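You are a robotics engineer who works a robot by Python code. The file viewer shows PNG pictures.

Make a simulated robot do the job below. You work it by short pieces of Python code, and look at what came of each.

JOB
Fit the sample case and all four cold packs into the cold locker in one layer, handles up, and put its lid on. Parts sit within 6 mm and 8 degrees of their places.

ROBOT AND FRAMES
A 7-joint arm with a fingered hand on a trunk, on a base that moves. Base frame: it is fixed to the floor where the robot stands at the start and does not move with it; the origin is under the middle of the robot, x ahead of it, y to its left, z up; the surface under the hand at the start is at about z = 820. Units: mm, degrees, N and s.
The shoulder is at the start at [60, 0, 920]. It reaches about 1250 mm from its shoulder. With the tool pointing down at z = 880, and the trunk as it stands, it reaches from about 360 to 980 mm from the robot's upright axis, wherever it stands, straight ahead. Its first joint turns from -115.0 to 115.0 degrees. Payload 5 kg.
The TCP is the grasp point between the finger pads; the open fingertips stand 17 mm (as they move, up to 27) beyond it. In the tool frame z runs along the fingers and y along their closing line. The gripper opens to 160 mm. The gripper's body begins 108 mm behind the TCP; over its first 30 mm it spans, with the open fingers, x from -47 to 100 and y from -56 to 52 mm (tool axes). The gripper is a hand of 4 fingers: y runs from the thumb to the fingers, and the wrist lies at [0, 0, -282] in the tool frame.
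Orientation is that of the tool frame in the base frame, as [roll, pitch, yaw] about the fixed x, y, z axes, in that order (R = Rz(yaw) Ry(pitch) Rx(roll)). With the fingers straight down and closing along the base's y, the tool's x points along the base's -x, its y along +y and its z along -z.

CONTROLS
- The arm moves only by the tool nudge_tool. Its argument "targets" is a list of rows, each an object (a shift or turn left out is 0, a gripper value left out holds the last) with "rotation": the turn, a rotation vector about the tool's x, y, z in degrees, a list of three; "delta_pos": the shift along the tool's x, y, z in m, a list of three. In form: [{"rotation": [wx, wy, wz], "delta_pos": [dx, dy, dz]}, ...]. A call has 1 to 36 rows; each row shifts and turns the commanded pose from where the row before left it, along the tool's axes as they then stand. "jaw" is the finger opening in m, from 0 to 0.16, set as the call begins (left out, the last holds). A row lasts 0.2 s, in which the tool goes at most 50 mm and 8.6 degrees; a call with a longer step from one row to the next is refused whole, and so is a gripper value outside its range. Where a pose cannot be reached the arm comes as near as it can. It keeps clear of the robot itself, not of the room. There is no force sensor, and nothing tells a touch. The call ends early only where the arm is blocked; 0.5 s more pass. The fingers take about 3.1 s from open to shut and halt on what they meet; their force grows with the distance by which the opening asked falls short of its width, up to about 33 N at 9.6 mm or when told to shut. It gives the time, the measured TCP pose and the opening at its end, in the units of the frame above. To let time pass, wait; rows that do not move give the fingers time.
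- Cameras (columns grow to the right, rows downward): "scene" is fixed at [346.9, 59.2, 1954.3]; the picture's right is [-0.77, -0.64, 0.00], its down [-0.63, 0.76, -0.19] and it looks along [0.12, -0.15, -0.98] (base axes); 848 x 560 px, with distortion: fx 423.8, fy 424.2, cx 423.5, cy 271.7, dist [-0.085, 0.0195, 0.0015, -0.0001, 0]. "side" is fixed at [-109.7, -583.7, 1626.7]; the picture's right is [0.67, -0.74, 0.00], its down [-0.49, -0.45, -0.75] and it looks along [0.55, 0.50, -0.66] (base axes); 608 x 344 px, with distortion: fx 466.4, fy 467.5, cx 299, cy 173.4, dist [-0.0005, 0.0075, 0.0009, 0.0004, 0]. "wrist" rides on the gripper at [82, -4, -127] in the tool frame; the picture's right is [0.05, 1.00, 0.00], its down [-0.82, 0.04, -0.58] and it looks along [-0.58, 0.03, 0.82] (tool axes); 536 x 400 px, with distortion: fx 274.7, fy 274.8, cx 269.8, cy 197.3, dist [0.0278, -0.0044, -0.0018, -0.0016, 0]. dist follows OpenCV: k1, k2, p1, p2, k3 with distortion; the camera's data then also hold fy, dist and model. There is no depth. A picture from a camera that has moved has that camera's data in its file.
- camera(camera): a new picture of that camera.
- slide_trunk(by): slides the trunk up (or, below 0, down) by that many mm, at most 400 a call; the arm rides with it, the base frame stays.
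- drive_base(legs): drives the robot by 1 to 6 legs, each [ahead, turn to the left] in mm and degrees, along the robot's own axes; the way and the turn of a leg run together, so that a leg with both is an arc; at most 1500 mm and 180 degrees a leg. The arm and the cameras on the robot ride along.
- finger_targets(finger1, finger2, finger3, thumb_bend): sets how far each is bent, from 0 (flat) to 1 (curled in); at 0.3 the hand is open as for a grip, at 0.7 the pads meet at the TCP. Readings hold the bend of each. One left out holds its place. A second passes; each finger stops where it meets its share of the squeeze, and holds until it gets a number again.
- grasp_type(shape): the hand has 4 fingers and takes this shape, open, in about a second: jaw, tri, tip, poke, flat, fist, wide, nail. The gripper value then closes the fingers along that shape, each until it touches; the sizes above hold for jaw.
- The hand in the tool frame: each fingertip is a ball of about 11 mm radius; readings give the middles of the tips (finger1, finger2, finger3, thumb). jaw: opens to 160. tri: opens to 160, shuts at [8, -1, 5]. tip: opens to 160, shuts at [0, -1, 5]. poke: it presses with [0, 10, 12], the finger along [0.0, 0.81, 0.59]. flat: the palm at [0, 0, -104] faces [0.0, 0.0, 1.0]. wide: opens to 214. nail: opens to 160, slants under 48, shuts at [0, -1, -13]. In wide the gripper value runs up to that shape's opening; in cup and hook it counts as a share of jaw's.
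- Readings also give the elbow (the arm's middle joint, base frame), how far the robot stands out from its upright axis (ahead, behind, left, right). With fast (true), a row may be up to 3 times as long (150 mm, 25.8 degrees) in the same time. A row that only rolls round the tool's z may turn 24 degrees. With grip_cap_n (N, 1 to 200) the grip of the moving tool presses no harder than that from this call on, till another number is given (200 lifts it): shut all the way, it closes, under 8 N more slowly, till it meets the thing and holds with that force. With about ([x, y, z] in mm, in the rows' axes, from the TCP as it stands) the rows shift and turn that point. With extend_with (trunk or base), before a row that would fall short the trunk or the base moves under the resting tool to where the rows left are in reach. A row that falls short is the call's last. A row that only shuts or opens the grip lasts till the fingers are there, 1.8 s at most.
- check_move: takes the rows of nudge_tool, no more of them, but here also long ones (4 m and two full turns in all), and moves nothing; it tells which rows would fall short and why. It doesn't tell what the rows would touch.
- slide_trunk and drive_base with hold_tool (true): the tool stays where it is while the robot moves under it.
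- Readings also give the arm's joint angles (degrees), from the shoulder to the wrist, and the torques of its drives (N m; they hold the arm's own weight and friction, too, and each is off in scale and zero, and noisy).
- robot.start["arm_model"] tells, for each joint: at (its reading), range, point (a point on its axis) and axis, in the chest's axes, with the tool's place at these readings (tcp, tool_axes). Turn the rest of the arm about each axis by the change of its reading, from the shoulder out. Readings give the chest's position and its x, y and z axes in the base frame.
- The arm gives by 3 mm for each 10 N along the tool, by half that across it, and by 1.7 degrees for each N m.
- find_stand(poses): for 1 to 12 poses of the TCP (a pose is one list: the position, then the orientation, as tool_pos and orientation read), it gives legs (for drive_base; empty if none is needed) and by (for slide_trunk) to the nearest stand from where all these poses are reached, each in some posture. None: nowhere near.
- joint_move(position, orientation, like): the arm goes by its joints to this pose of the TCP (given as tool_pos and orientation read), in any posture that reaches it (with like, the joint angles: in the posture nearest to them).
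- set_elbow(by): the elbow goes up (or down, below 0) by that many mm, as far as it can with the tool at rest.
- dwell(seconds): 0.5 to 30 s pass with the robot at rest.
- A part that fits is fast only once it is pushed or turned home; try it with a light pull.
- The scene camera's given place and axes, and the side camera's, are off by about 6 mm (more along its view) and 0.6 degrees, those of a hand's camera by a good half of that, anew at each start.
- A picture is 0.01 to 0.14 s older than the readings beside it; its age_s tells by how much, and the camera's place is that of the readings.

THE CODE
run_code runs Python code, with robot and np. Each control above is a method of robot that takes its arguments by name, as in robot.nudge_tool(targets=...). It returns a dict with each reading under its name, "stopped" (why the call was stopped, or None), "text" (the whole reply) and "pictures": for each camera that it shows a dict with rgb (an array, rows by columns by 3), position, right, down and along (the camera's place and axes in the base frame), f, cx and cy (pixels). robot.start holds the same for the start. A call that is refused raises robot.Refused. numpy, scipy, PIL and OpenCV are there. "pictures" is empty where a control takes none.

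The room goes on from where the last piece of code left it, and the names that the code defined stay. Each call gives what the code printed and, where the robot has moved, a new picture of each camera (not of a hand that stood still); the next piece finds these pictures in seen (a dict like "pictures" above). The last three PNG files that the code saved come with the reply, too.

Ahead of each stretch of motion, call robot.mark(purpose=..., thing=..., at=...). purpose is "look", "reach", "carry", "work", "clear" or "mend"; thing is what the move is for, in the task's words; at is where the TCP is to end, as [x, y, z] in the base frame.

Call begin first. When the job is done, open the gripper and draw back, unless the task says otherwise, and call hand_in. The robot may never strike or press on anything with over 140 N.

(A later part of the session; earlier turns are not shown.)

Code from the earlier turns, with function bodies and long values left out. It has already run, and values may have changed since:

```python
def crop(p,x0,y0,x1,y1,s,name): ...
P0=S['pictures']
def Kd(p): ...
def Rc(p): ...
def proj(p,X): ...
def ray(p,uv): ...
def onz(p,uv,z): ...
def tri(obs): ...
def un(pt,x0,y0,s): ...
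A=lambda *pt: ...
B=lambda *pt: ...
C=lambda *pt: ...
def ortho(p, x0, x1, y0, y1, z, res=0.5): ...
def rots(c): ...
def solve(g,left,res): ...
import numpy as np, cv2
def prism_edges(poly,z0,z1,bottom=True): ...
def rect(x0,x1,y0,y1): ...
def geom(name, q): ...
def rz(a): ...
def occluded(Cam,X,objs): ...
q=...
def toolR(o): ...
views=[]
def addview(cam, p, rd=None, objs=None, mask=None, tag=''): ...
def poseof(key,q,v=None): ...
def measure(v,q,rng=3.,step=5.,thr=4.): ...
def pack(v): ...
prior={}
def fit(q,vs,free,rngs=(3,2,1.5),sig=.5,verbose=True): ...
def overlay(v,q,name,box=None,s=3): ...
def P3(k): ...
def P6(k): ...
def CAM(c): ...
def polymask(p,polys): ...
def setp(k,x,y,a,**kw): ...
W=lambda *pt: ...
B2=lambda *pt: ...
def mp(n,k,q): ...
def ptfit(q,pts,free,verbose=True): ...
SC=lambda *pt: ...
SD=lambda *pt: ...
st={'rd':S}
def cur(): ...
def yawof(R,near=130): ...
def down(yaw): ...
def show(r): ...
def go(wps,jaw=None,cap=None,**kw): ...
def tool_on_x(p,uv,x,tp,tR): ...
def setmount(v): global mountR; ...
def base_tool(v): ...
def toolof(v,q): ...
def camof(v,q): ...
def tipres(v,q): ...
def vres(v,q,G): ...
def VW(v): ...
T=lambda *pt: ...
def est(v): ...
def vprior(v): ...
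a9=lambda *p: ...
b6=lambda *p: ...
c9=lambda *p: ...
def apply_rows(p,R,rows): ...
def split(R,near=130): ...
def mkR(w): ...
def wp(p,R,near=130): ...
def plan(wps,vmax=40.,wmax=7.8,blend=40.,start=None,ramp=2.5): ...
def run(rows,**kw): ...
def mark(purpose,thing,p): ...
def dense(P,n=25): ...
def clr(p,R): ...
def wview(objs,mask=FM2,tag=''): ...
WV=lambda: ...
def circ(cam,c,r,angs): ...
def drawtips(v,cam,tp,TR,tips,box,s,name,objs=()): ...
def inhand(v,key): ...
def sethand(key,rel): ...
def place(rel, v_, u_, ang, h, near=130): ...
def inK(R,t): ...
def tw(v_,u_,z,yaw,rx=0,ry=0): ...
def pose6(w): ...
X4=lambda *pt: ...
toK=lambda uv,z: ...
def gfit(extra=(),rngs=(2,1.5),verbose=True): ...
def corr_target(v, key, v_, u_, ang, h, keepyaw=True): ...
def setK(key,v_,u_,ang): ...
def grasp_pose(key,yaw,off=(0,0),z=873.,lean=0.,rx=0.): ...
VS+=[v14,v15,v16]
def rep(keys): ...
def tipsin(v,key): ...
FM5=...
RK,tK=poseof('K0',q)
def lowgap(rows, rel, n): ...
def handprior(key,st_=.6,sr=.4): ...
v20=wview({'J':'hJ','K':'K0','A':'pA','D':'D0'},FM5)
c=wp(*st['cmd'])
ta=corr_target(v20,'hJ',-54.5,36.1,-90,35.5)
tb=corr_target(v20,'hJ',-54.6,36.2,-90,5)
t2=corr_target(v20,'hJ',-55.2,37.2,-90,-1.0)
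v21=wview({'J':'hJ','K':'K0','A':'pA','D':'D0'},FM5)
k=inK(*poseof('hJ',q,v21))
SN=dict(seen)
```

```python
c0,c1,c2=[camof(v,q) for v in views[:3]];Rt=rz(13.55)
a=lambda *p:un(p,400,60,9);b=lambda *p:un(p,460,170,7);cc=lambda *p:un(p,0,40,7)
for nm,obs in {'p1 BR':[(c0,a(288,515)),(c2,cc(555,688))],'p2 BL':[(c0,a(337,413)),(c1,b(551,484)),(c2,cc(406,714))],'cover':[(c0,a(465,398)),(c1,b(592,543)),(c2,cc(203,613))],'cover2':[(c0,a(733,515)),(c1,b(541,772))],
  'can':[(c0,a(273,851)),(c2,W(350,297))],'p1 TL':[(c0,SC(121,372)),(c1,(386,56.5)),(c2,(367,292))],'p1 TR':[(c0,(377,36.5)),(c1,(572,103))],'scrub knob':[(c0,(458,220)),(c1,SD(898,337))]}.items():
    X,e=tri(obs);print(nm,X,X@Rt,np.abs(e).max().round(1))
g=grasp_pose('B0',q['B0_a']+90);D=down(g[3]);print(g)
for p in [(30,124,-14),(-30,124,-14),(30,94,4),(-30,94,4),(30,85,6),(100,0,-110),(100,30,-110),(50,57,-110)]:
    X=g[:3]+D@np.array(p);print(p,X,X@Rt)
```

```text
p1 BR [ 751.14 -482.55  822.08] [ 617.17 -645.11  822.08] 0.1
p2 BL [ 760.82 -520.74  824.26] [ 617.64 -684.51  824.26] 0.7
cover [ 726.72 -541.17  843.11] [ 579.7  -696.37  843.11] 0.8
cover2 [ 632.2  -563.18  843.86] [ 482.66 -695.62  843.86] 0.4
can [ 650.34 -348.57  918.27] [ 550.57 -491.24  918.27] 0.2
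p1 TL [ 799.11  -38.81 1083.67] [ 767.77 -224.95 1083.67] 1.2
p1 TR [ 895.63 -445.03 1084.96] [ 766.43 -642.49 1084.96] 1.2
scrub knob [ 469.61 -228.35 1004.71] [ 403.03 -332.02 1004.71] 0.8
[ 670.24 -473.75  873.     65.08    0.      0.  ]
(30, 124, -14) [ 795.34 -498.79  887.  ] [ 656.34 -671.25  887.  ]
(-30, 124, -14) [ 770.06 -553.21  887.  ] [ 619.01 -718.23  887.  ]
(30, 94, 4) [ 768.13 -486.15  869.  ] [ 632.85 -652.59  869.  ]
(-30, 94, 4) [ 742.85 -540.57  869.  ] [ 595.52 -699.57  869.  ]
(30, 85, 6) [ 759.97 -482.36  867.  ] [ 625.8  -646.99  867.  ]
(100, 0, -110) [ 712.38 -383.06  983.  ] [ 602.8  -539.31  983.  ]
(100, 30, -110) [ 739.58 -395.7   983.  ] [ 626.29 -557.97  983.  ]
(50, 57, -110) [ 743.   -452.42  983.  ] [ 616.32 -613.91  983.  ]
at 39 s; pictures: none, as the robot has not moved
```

```python
def sd_box(X,lo,hi):
    d=np.maximum(np.array(lo)-X,X-np.array(hi));return np.linalg.norm(np.maximum(d,0),axis=1)+np.minimum(d.max(1),0)
def sd_poster(X,u0,u1):
    n=np.array([-0.867,0.499]);dp=(X[:,0]-617)*n[0]+(X[:,2]-822)*n[1]
    d=np.stack([dp,np.maximum(u0-X[:,1],X[:,1]-u1),X[:,2]-1087],1);return np.linalg.norm(np.maximum(d,0),axis=1)+np.minimum(d.max(1),0)
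def obst(Xw):
    X=Xw@Rt;K=(Xw-tK)@RK;a,b,t=q['Kv']/2,q['Ku']/2,q['Kt']
    walls=np.min([sd_box(K,lo+[0],hi+[q['Kh']]) for lo,hi in (([-a-t,-b-t],[-a,b+t]),([a,-b-t],[a+t,b+t]),([-a,-b-t],[a,-b]),([-a,b],[a,b+t]))],0)
    return {'poster':np.minimum(sd_poster(X,-645,-225),sd_poster(X,-1100,-684.5)),'scrub':np.min([sd_box(X,[360,-418,820],[446,-246,980]),sd_box(X,[370,-365,820],[436,-300,1007]),sd_box(X,[345,-445,820],[460,-222,850])],0),
      'can':sd_box(X,[522,-520,820],[579,-463,920]),'cover':sd_box(X,[482,-850,820],[580,-696,845]),'tray':sd_box(X,[480,-420,820],[590,-295,865]),'locker':walls,'module':sd_box(X,[330,-950,820],[450,-690,875])}
def handpts(spare=94,spare3=None):
    P=[];Rr=[]
    def ch(pl,r): 
        d=dense(np.array(pl,float),5);P.append(d);Rr.append(np.full(len(d),r))
    ch([(0,28,9),(0,47,-14),(0,60,-53),(0,48,-104)],11);ch([(0,-32,7),(0,-42,-22),(0,-64,-53),(0,-43,-104)],13.5)
    for x,s in ((30,spare),(-30,spare3 or spare)):
        ch([(x,124,-12),(x,111,-38),(x,88,-69),(x,48,-104)] if s>110 else [(x,s,8),(x,s+1,-23),(x,s-14,-60),(x,48,-104)],11.5)
    ch([(40,0,-125),(85,-4,-127)],22);ch([(0,0,-140),(0,0,-170)],66);ch([(0,0,-200),(0,0,-282)],65)
    return np.concatenate(P),np.concatenate(Rr)
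def clearance(rows,spare=94,held=None,start=None,skip=()):
    P,Rr=handpts(spare);res={}
    if held:
        n,rel=held;E=np.array([e[:2] for e in geom(n,q)[0] if e[2] in 'bt'],float);Hp=np.concatenate([np.linspace(a,b,8) for a,b in E])@rel[0].T+rel[1]
    poses=[start or st['cmd']]+apply_rows(*(start or st['cmd']),rows)
    for i,((p0,R0),(p,R)) in enumerate(zip(poses[:-1],poses[1:])):
        for s in (.5,1):
            for k,d in obst((p0+P@R0.T)*(1-s)+(p+P@R.T)*s).items(): res[k]=min(res.get(k,(1e9,0)),(round(float((d-Rr).min())),i))
            if held:
                for k,d in obst((p0+Hp@R0.T)*(1-s)+(p+Hp@R.T)*s).items(): res['held '+k]=min(res.get('held '+k,(1e9,0)),(round(float(d.min())),i))
    return {k:v for k,v in res.items() if v[0]<60}
setK('pJ',-55.3,37.0,-90.2)
c=wp(*st['cmd'])
g=grasp_pose('B0',q['B0_a']+90-4.5);hv=g.copy();hv[2]=905
wps=[np.r_[c[:2],915,c[3],0,0],np.r_[c[0]+25,c[1]-30,985,c[3]-12,0,0],np.r_[500,-140,1050,125,0,0],np.r_[600,-340,1040,85,0,0],np.r_[g[0]-12,g[1]+3,955,g[3]+3,0,0],hv]
rows=plan(wps,blend=[12,50,80,60,30],vmax=44);print(len(rows),clearance(rows));print(clearance(plan([g],start=apply_rows(*st['cmd'],rows)[-1])))
print(robot.check_move(targets=rows)['text'])
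print(np.array([w['delta_pos'] for w in rows[:4]])*1000)
```

```text
22 {'poster': (19, 21), 'scrub': (19, 12), 'can': (54, 18), 'cover': (41, 21), 'locker': (3, 0)}
{'locker': (-11, 2)}
every row is in reach
fingertips at the last pose, as now bent (base frame): [[764.0, -495.0, 901.0], [689.0, -487.0, 900.0], [734.0, -547.0, 902.0], [641.0, -459.0, 903.0]]
[[  0.12   0.13 -17.15]
 [ -4.44  -9.36 -32.12]
 [-10.68 -21.35 -35.33]
 [-16.5  -32.68 -21.2 ]]
at 39 s; pictures: scene, wrist, side
```

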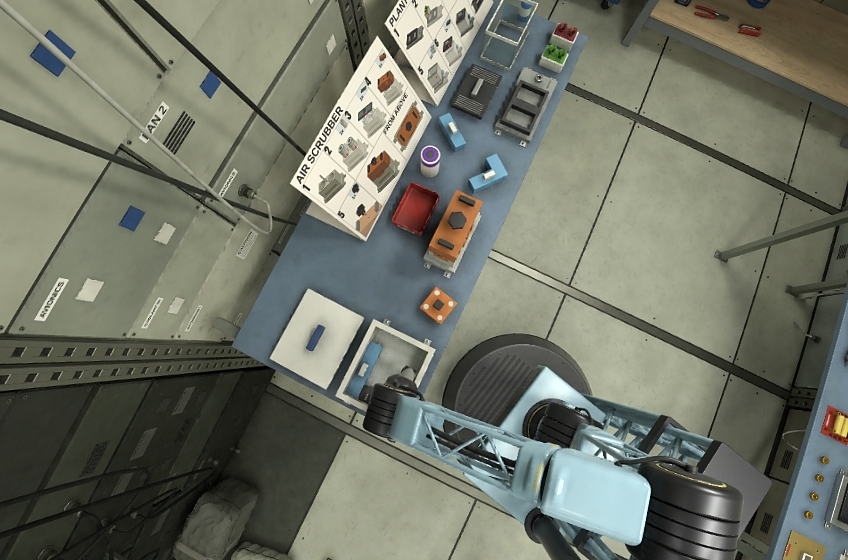

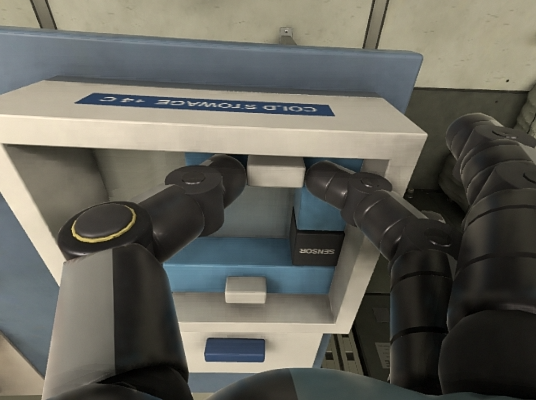

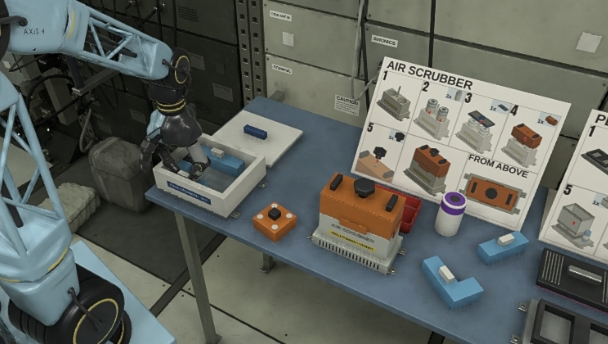

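```python
def lift_rows(ds):
    R=st['cmd'][1];return [{'delta_pos':[float(a) for a in R.T@np.array([0,0,d])/1000],'rotation':[0,0,0]} for d in ds]
pre=lift_rows([6,12]);s0=apply_rows(*st['cmd'],pre)[-1]
wps[0][2]=935
rows=pre+plan(wps,blend=[12,50,80,60,30],vmax=44,start=s0);print(len(rows),clearance(rows))
print(clearance(plan([g],start=apply_rows(*st['cmd'],rows)[-1]),start=apply_rows(*st['cmd'],rows)[-1]))
mark('reach','short cold pack',g)
r=run(rows)
r=robot.finger_targets(finger1=0.3,finger2=0.598,thumb_bend=0.583);st['rd']=r;show(r);print(r['bend'])
```

```text
24 {'poster': (19, 23), 'scrub': (19, 14), 'can': (54, 20), 'cover': (41, 23), 'locker': (0, 0)}
{'poster': (7, 2), 'can': (48, 2), 'cover': (10, 2)}
t 44.6 stopped None pos [667.5, -476.7, 906.1] ori [179.7, -0.3, 60.1] open 115.3 
 tips [[29.5, 93.8, 5.0], [0.4, 27.5, 6.4], [-30.3, 94.6, 4.1], [0.1, -33.0, 3.9]] 
 j [25.0, 48.7, -20.2, 52.9, 15.7, 80.4, -11.2] tq [-1.62, -39.81, -4.54, -15.35, -0.12, -0.13, 0.0] chest [-108.1, -0.2, 924.1]
 cmd [ 670.21 -473.82  905.     60.58    0.      0.  ] err [-2.71 -2.88  1.1 ] [ 0.11 -0.41 -0.48]
t 45.4 stopped None pos [667.5, -476.5, 906.4] ori [179.6, -0.2, 60.2] open 115.4 
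 tips [[30.0, 91.1, 6.0], [-0.3, 32.8, 6.1], [-30.3, 94.6, 4.1], [-0.4, -36.7, 4.3]] 
 j [25.0, 48.6, -20.2, 53.0, 15.7, 80.2, -11.3] tq [-0.62, -40.5, -4.31, -15.47, -0.01, -0.14, 0.04] chest [-108.0, -0.2, 924.0]
[0.3, 0.59, 0.27, 0.58]
at 45 s; pictures: scene, wrist, side
```

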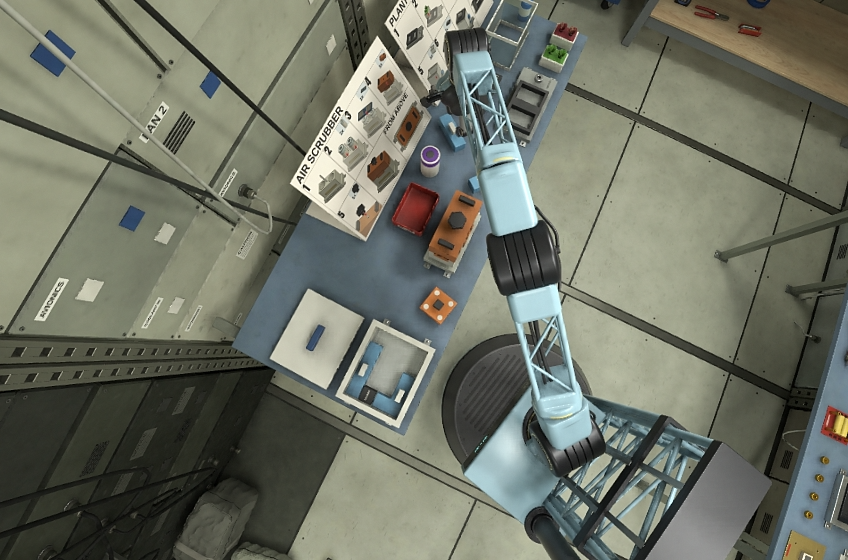

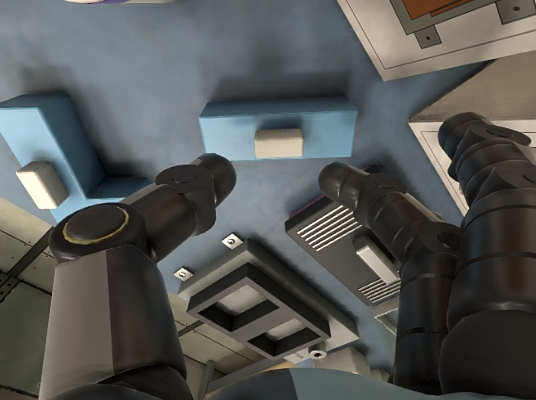

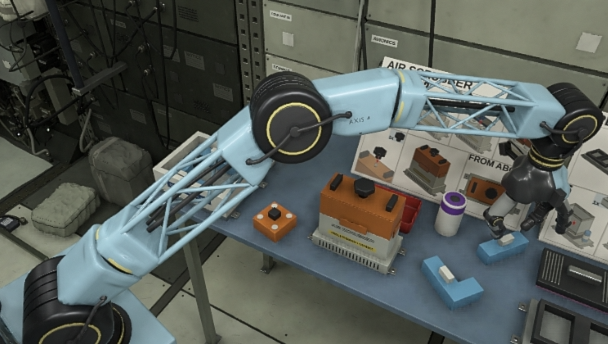

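```python
FM8=[[(0,400),(45,260),(48,235),(66,205),(122,198),(152,178),(160,163),(203,150),(230,153),(241,175),(232,200),(218,228),(165,265),(200,400)],[(313,180),(330,158),(352,162),(407,178),(450,215),(433,130),(450,108),(536,108),(536,400),(388,400),(397,265),(352,215)],[(180,400),(260,362),(400,375),(400,400)]]
v22=wview({'B':'B0','L':'L0'},FM8)
v23=addview('scene',seen['scene'],st['rd'],{'A':'pA','J':'pJ','K':'K0','D':'D0','O':'O0'})
fit(q,[v22],P3('B0')+P3('L0'),rngs=(4,2));VS+=[v22,v23];gfit(verbose=False)
rep(P3('B0')+P3('L0')+['zt','H']);print(tipsin(v22,'B0'),est(v22)[0],v22['tp'],v22['tp_cam']);print('J',inK(*poseof('pJ',q)))
overlay(v22,q,'a.png',(0,60,400,240),4);overlay(v23,q,'b.png',(325,310,445,435),8)
```

```text
views [(22, 'wrist', 166, 0.38)]
B0_x=669.91(0.1), B0_y=-473.21(0.1), B0_a=-23.85(0.1), L0_x=503.84(0.1), L0_y=-425.53(0.1), L0_a=64.94(0.2)
{'B0_x': 669.79, 'B0_y': -473.29, 'B0_a': -24.58, 'L0_x': 503.04, 'L0_y': -425.22, 'L0_a': 64.83, 'zt': 820.81, 'H': 32.07}
[[ 31.56  -6.87  81.07]
 [-37.66  -0.51  82.35]] [ 667.3  -476.04  907.73] [ 667.5 -476.5  906.4] [ 667.54 -475.72  907.3 ]
J [-55.49  34.26  -0.   -90.59   0.     0.  ]
at 45 s; pictures: a.png, b.png
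```

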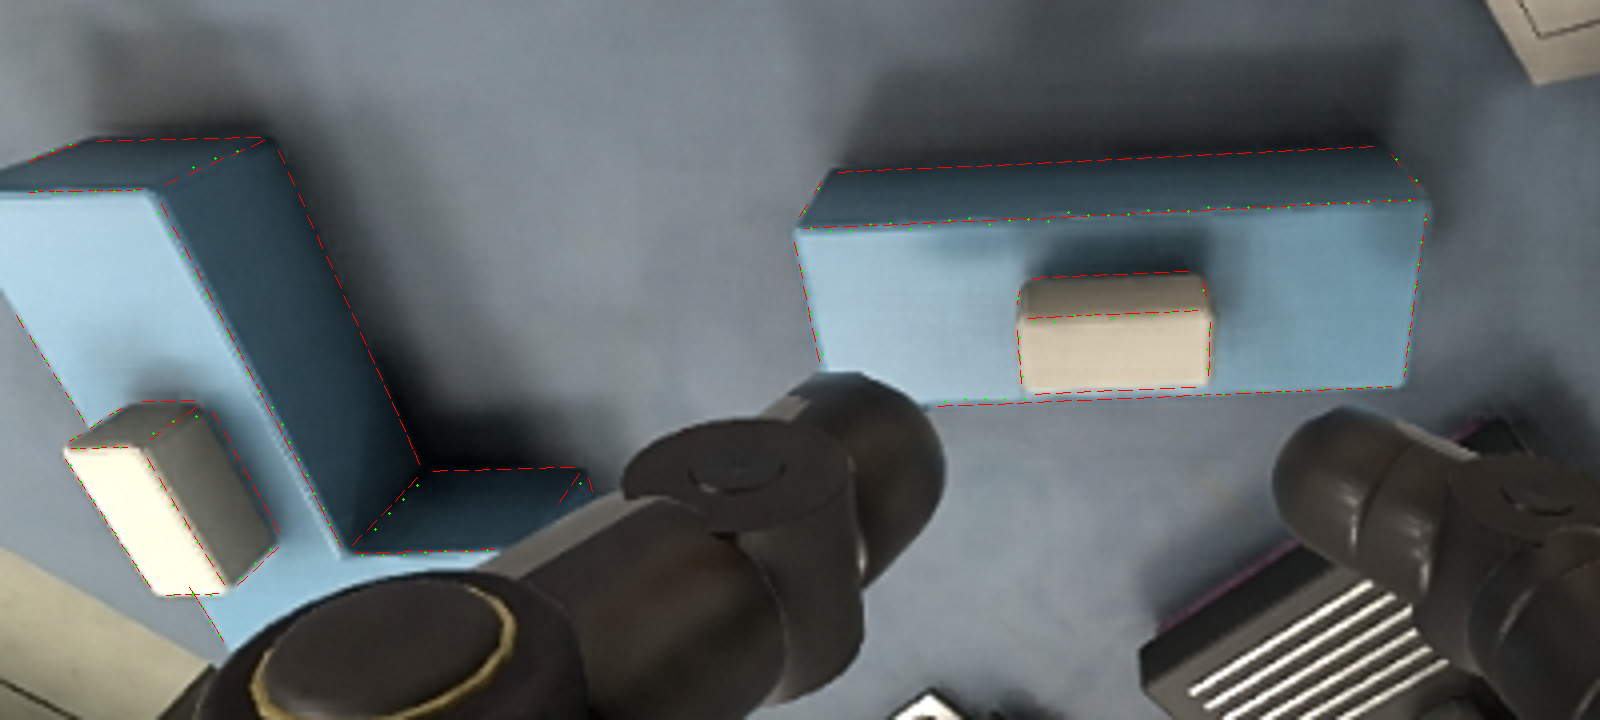

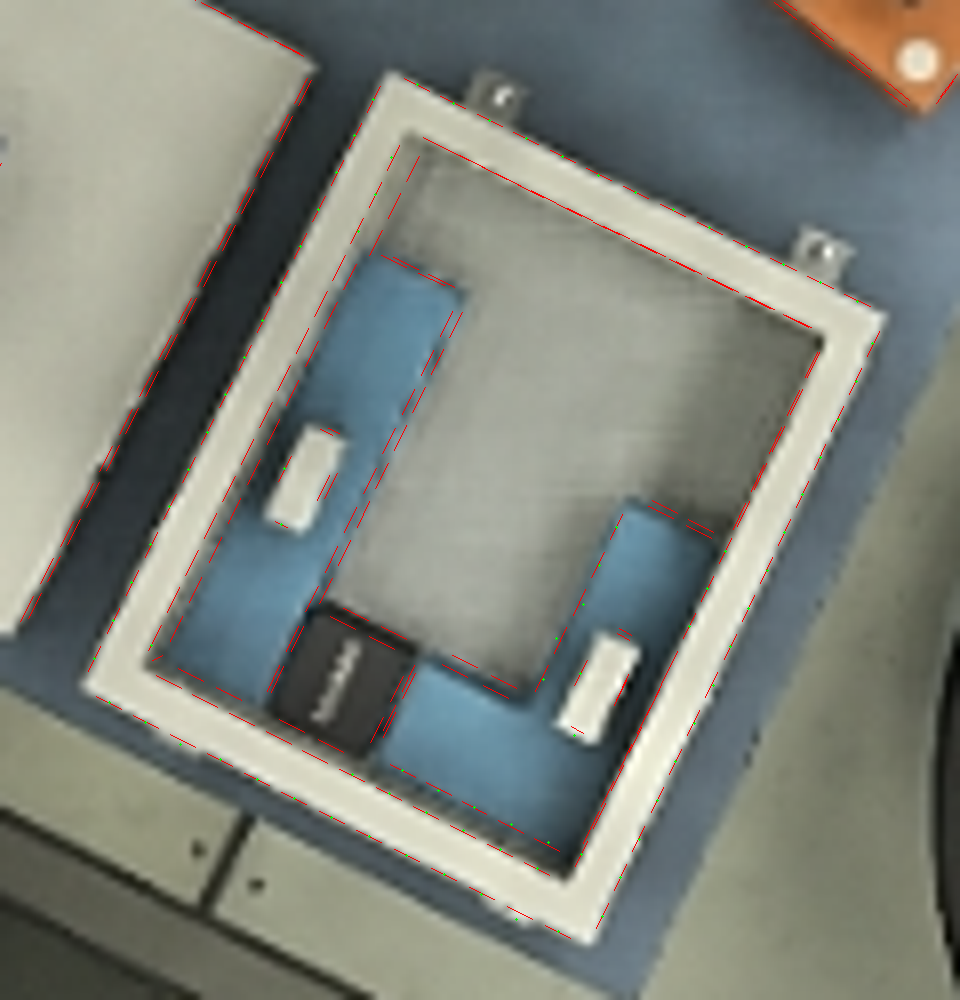

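```python
g=grasp_pose('B0',q['B0_a']+90-4.0,z=871.2);bias=est(v22)[0]-st['cmd'][0];g[:2]-=bias[:2]*0.9;print(g,bias)
c=wp(*st['cmd'])
mark('reach','short cold pack',g)
r=go([np.r_[g[:2],893,g[3:]],g],vmax=11,blend=4)
```

```text
[ 673.29 -471.77  871.2    61.42    0.      0.  ] [-2.9  -2.22  2.73]
5 rows
t 46.9 stopped None pos [670.1, -471.8, 873.5] ori [179.8, -0.3, 61.0] open 115.4 
 tips [[30.0, 91.1, 6.0], [-0.3, 32.8, 6.1], [-30.3, 94.6, 4.1], [-0.4, -36.7, 4.3]] 
 j [24.5, 49.4, -19.7, 55.8, 15.6, 76.8, -12.0] tq [-1.46, -39.1, -4.3, -15.42, 0.12, -0.15, 0.0] chest [-108.1, -0.1, 924.1]
 cmd [ 673.29 -471.77  871.2    61.42   -0.     -0.  ] err [-3.19 -0.03  2.3 ] [ 0.17 -0.32 -0.42]
at 47 s; pictures: scene, wrist, side
```

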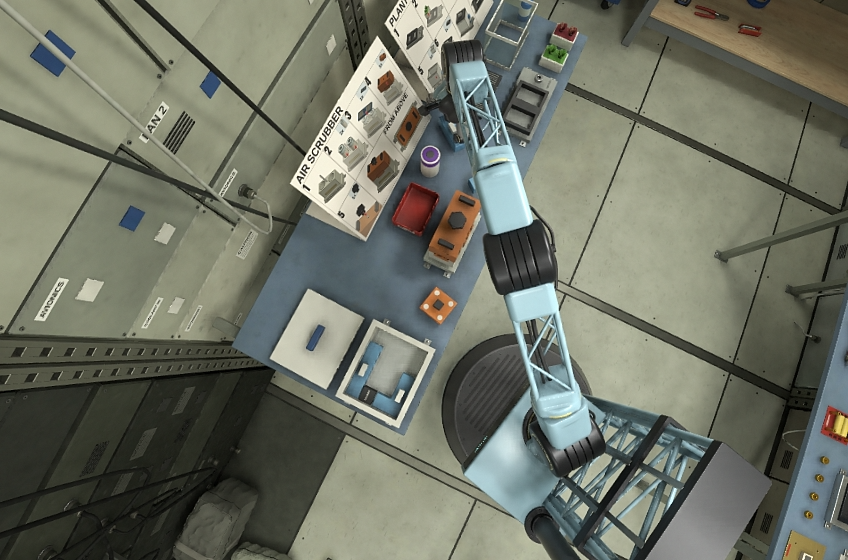

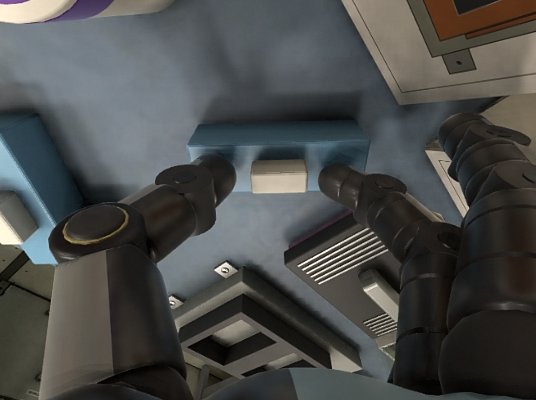

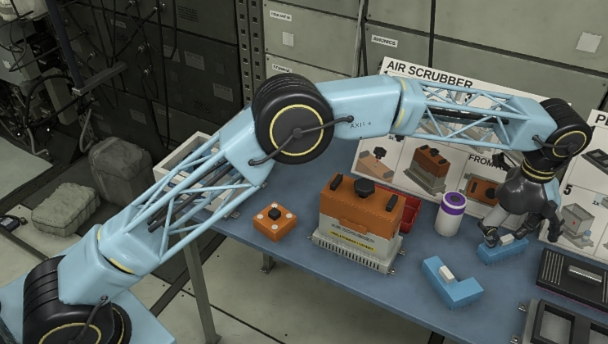

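```python
v24=wview({'B':'B0','L':'L0'},FM8);fit(q,[v24],VW(v24),rngs=(3,2));print(tipsin(v24,'B0'),est(v24)[0],v24['tp_cam']);VS.append(v24)
overlay(v24,q,'a.png',(160,100,400,220),6)
```

```text
views [(24, 'wrist', 131, 0.31)]

[[ 32.4   -1.21  45.87]
 [-36.91   4.09  47.36]] [ 670.19 -471.69  872.63] [ 671.18 -470.53  871.83]
at 47 s; pictures: a.png
```

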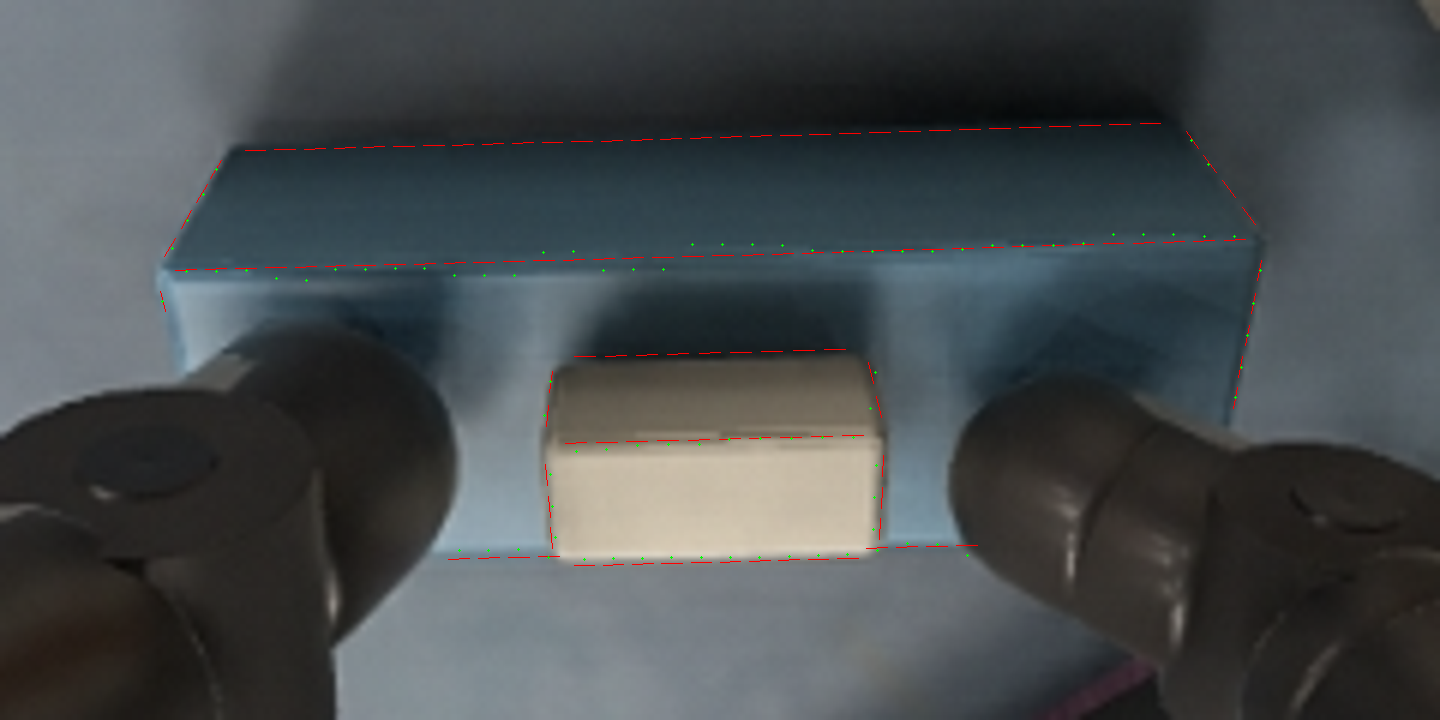

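```python
r=robot.finger_targets(finger2=0.70,thumb_bend=0.70);st['rd']=r;show(r);print(r['bend'])
```

```text
t 47.9 stopped None pos [670.8, -471.4, 875.2] ori [179.2, -0.3, 61.0] open 107.1 
 tips [[30.0, 91.1, 6.0], [-0.3, 24.3, 9.6], [-30.3, 94.6, 4.1], [-0.1, -28.3, 6.5]] 
 j [24.5, 49.1, -19.7, 55.9, 15.7, 76.4, -12.0] tq [-1.42, -33.88, -3.46, -10.53, -0.1, 0.45, -0.06] chest [-108.3, -0.0, 924.1]
[0.3, 0.62, 0.27, 0.65]
at 48 s; pictures: scene, wrist, side
```

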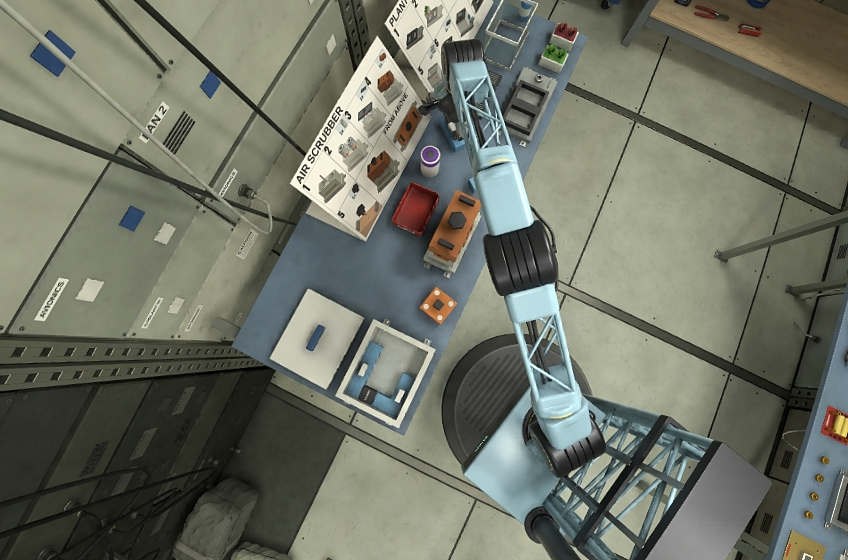

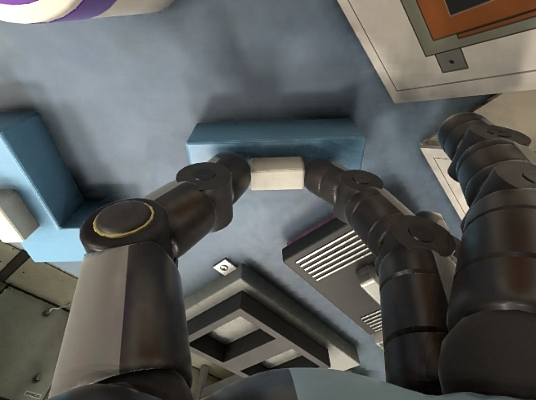

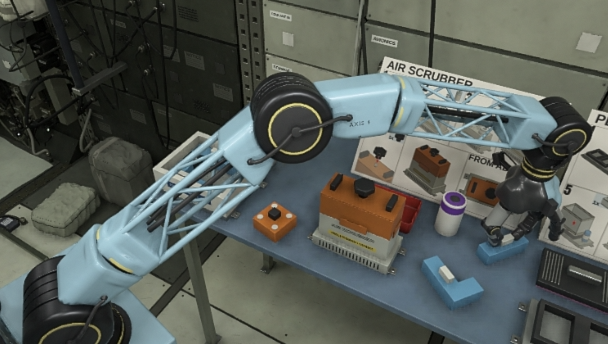

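```python
FM9=[[(0,400),(55,260),(75,225),(90,200),(140,195),(170,175),(178,160),(215,150),(240,150),(254,172),(250,200),(235,228),(180,265),(205,400)],[(300,178),(310,156),(340,156),(388,172),(450,215),(433,130),(450,108),(536,108),(536,400),(378,400),(380,265),(335,212)],[(180,400),(260,362),(400,375),(400,400)]]
v25=wview({'B':'B1','L':'L0'},FM9);v25['use']=('b',)
for k in 'xya': q['B1_'+k]=q['B0_'+k]
fit(q,[v25],VW(v25)+P3('B1'),rngs=(3,2,1.5));print(tipsin(v25,'B1'))
relB=inhand(v25,'B1');sethand('hB',relB);rep(P6('hB'))
h=place(relB,17,-71.5,0,69);h[4:]=0;print(h)
c=wp(*st['cmd'])
wps=[np.r_[c[0]-3,c[1]+1,925,c[3],0,0],np.r_[625,-410,1020,66,0,0],np.r_[560,-240,1062,78,0,0],np.r_[h[0]+25,h[1]-70,1005,h[3]-4,0,0],h]
rows=plan(wps,blend=[25,60,70,40],vmax=38);print(len(rows),clearance(rows,held=('B',relB)))
print(robot.check_move(targets=rows)['text'])
overlay(v25,q,'a.png',(160,100,400,220),6)
```

```text
views [(25, 'wrist', 172, 0.34)]
B1_x=669.18(0.3), B1_y=-473.21(0.3), B1_a=-23.35(0.1)
[[ 25.25  -0.99  45.82]
 [-27.11   4.41  48.27]]
{'hB_x': -2.05, 'hB_y': 1.49, 'hB_a': -84.31, 'hB_z': -55.1, 'hB_rx': -0.22, 'hB_ry': 0.74}
[413.77  91.25 959.1   97.92   0.     0.  ]
21 {'poster': (4, 0), 'scrub': (25, 11), 'can': (47, 0), 'cover': (17, 0), 'locker': (48, 20), 'held poster': (20, 0), 'held scrub': (-10, 11), 'held can': (27, 4), 'held cover': (34, 0), 'held locker': (9, 20)}
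every row is in reach
fingertips at the last pose, as now bent (base frame): [[501.0, 134.0, 955.0], [438.0, 95.0, 950.0], [511.0, 75.0, 957.0], [387.0, 88.0, 953.0]]
at 48 s; pictures: scene, wrist, side, a.png
```

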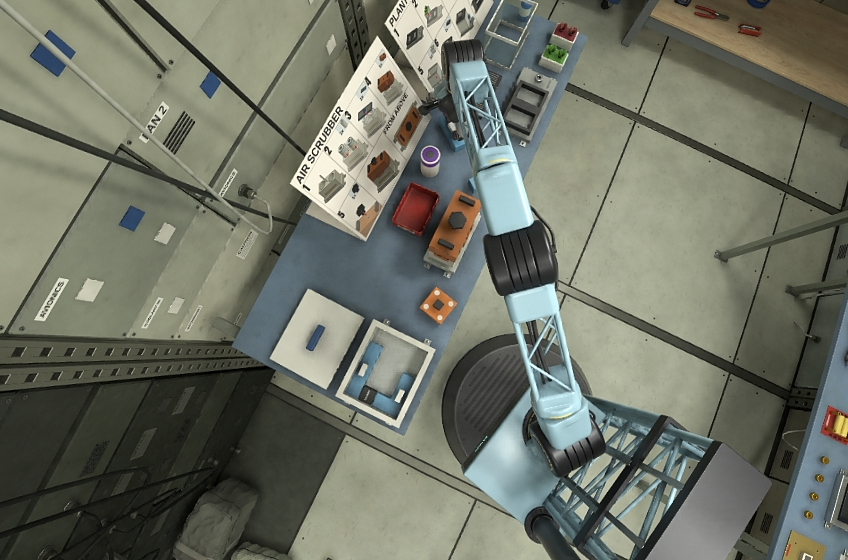

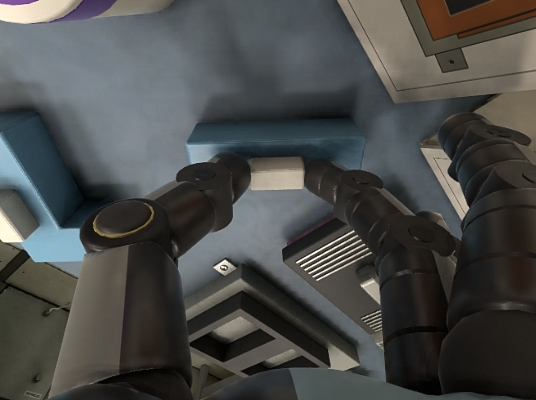

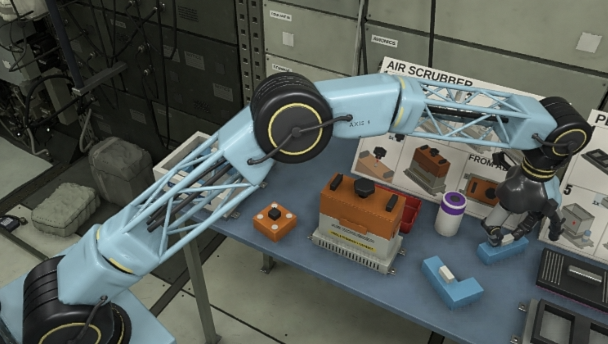

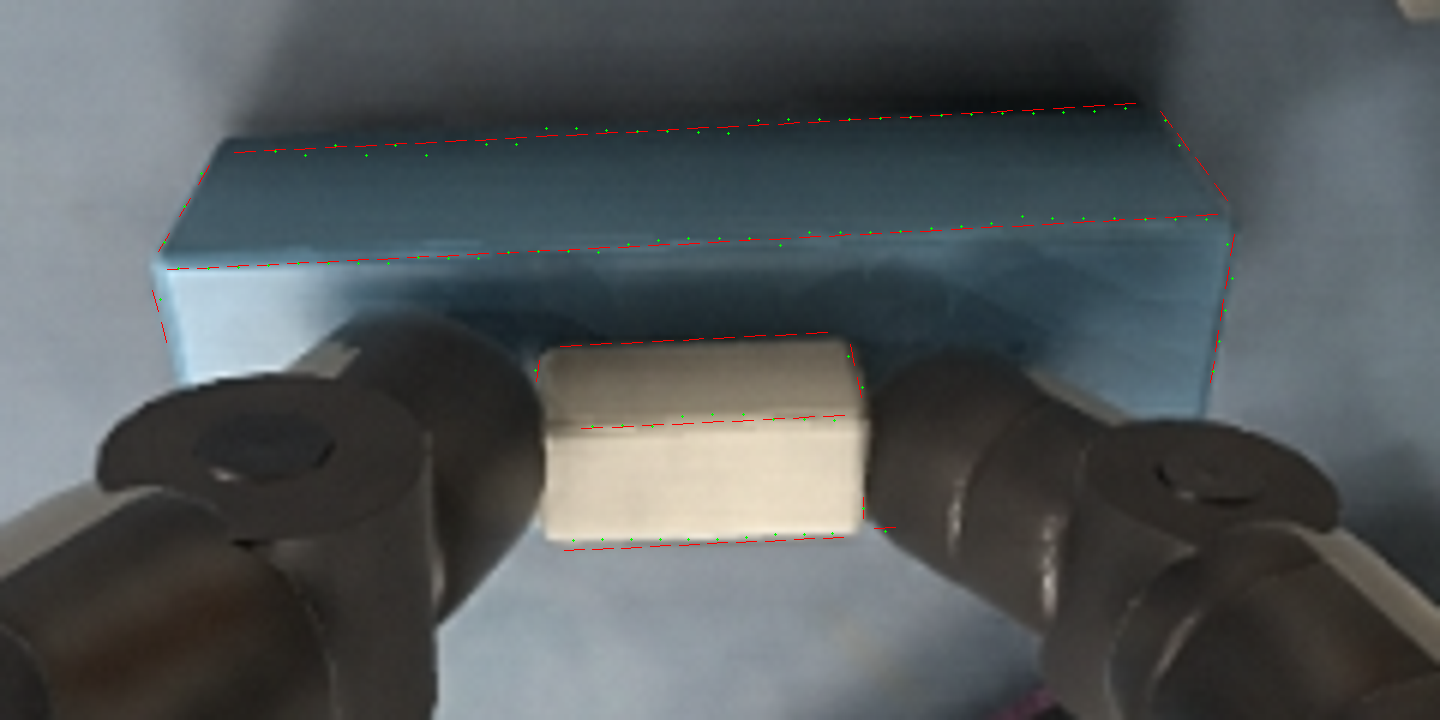

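```python
mark('carry','short cold pack',place(relB,18,-72,0,0))
r=go([np.r_[c[0]-5,c[1]+1,900,c[3],0,0]],vmax=10);print(r['bend'])
```

```text
5 rows
t 49.4 stopped None pos [667.4, -471.8, 902.8] ori [179.7, -0.3, 61.0] open 107.4 
 tips [[30.0, 91.1, 6.0], [-0.1, 22.7, 12.7], [-30.3, 94.6, 4.1], [-0.1, -28.3, 6.5]] 
 j [24.7, 48.2, -19.8, 54.3, 15.2, 79.3, -11.8] tq [-0.77, -40.65, -4.28, -16.55, 0.05, -0.11, 0.02] chest [-108.0, -0.2, 924.0]
 cmd [ 668.29 -470.77  900.     61.42    0.      0.  ] err [-0.89 -1.03  2.8 ] [ 0.12 -0.41 -0.42]
[0.3, 0.62, 0.27, 0.65]
at 49 s; pictures: scene, wrist, side
```

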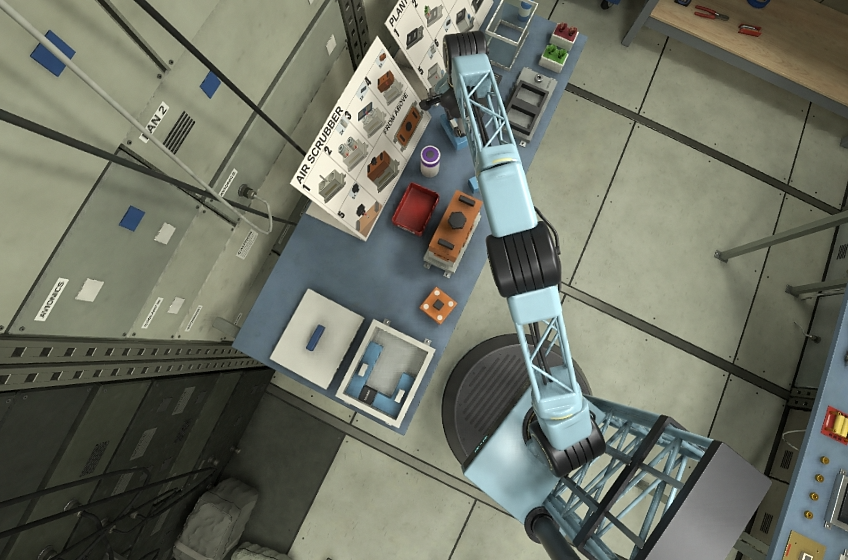

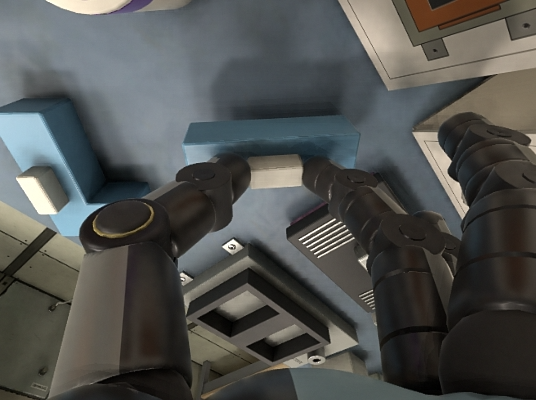

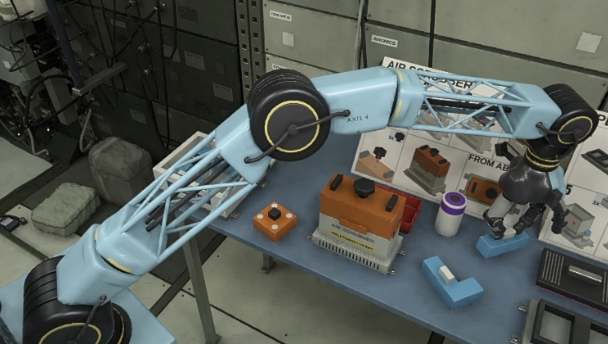

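```python
FM9=[[(0,400),(55,260),(75,225),(90,200),(140,195),(170,175),(178,160),(215,150),(240,150),(254,172),(250,200),(235,228),(180,265),(205,400)],[(296,178),(305,153),(335,153),(384,170),(450,215),(433,130),(450,108),(536,108),(536,400),(372,400),(372,265),(330,212)],[(180,400),(260,362),(400,375),(400,400)]]
v26=wview({'B':'hB','L':'L0'},FM9)
prior['hB_rx']=(0,2.)
fit(q,[v26],VW(v26)+P6('hB'),rngs=(4,3,2,1.5));print(tipsin(v26,'hB'))
overlay(v26,q,'a.png',(160,100,400,220),6)
r=robot.camera(camera='wrist');p2=r['pictures']['wrist']
crop(p2,160,100,400,220,6,'b.png');crop(seen['side'],460,190,560,280,10,'c.png')
```

```text
views [(26, 'wrist', 174, 0.24)]
hB_x=-1.97(0.1), hB_y=5.88(0.2), hB_a=-86.26(0.3), hB_z=-60.51(0.4), hB_rx=2.39(0.2), hB_ry=5.52(0.6)
[[ 23.91   2.05  50.3 ]
 [-27.33   5.53  51.44]]
at 49 s; pictures: a.png, b.png, c.png
```

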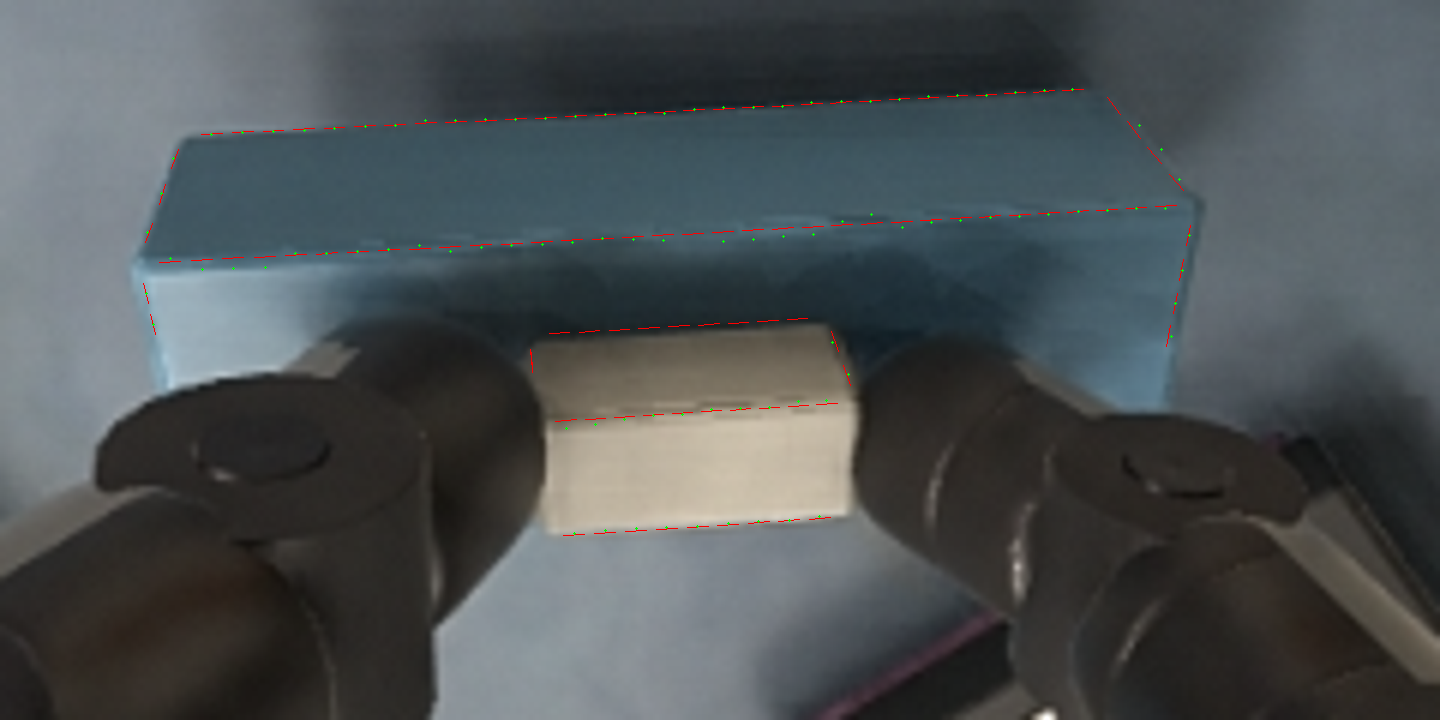

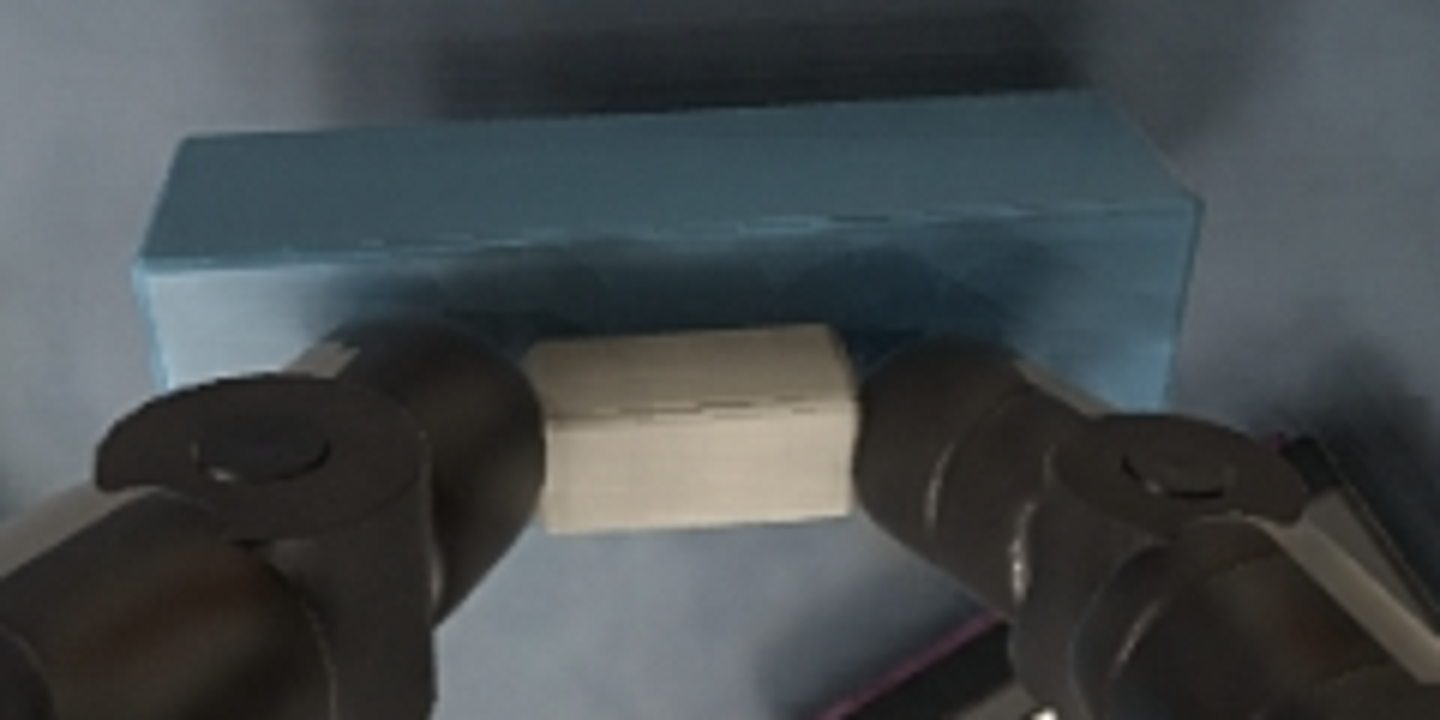

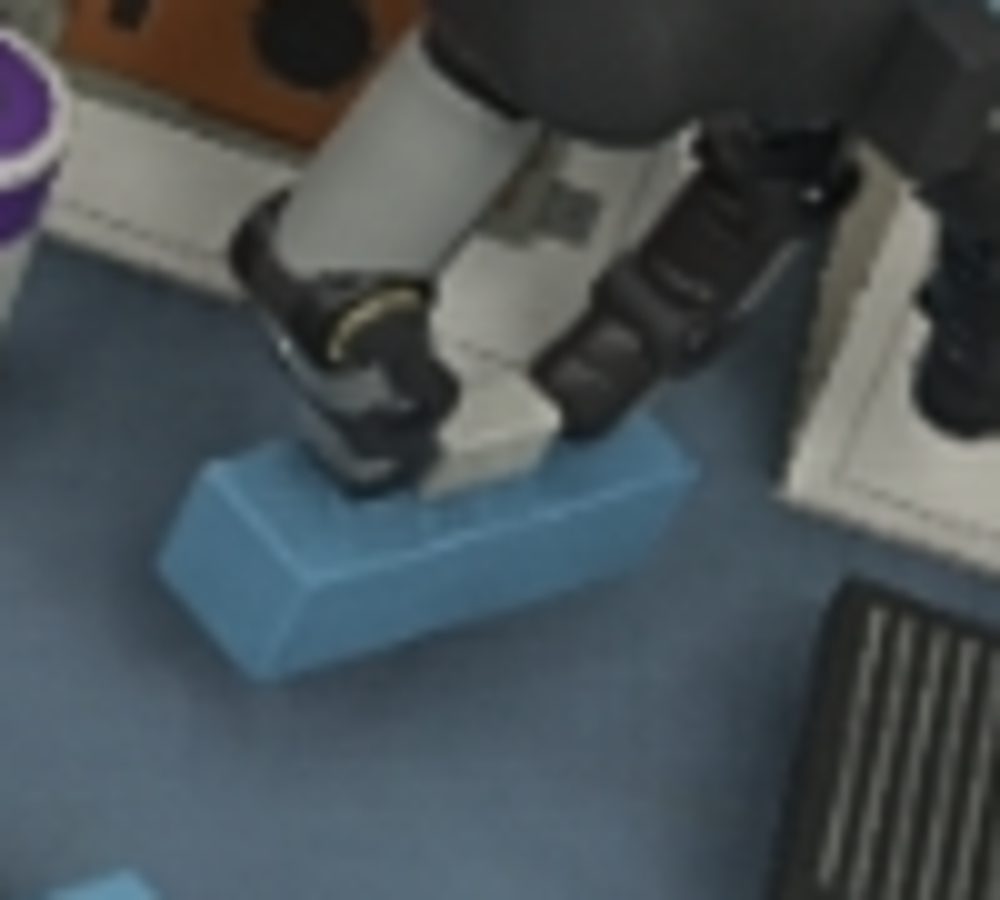

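```python
r=robot.dwell(seconds=1.0);st['rd']=r;show(r)
p3=robot.camera(camera='wrist')['pictures']['wrist']
def shift(pa,pb,box):
    x0,y0,x1,y1=box;A_=cv2.cvtColor(pa['rgb'],cv2.COLOR_RGB2GRAY)[y0:y1,x0:x1].astype(np.float32);B_=cv2.cvtColor(pb['rgb'],cv2.COLOR_RGB2GRAY)[y0:y1,x0:x1].astype(np.float32)
    M=np.eye(2,3,dtype=np.float32);cv2.findTransformECC(A_,B_,M,cv2.MOTION_TRANSLATION);return M[:,2]
for box in ((252,150,302,195),(175,112,215,160),(330,108,370,160)): print(shift(v26['p'],p3,box))
```

```text
t 50.4 stopped None pos [667.4, -471.8, 902.6] ori [179.7, -0.5, 61.0] open 107.4 
 tips [[30.0, 91.1, 6.0], [-0.1, 22.7, 12.7], [-30.3, 94.6, 4.1], [-0.1, -28.3, 6.5]] 
 j [24.7, 48.2, -19.8, 54.3, 15.3, 79.3, -11.8] tq [-0.82, -40.79, -4.44, -16.1, 0.05, -0.18, 0.03] chest [-108.0, -0.2, 924.0]
[-0.05  0.  ]
[-0.07  0.02]
[-0.05 -0.08]
at 50 s; pictures: scene, wrist, side
```

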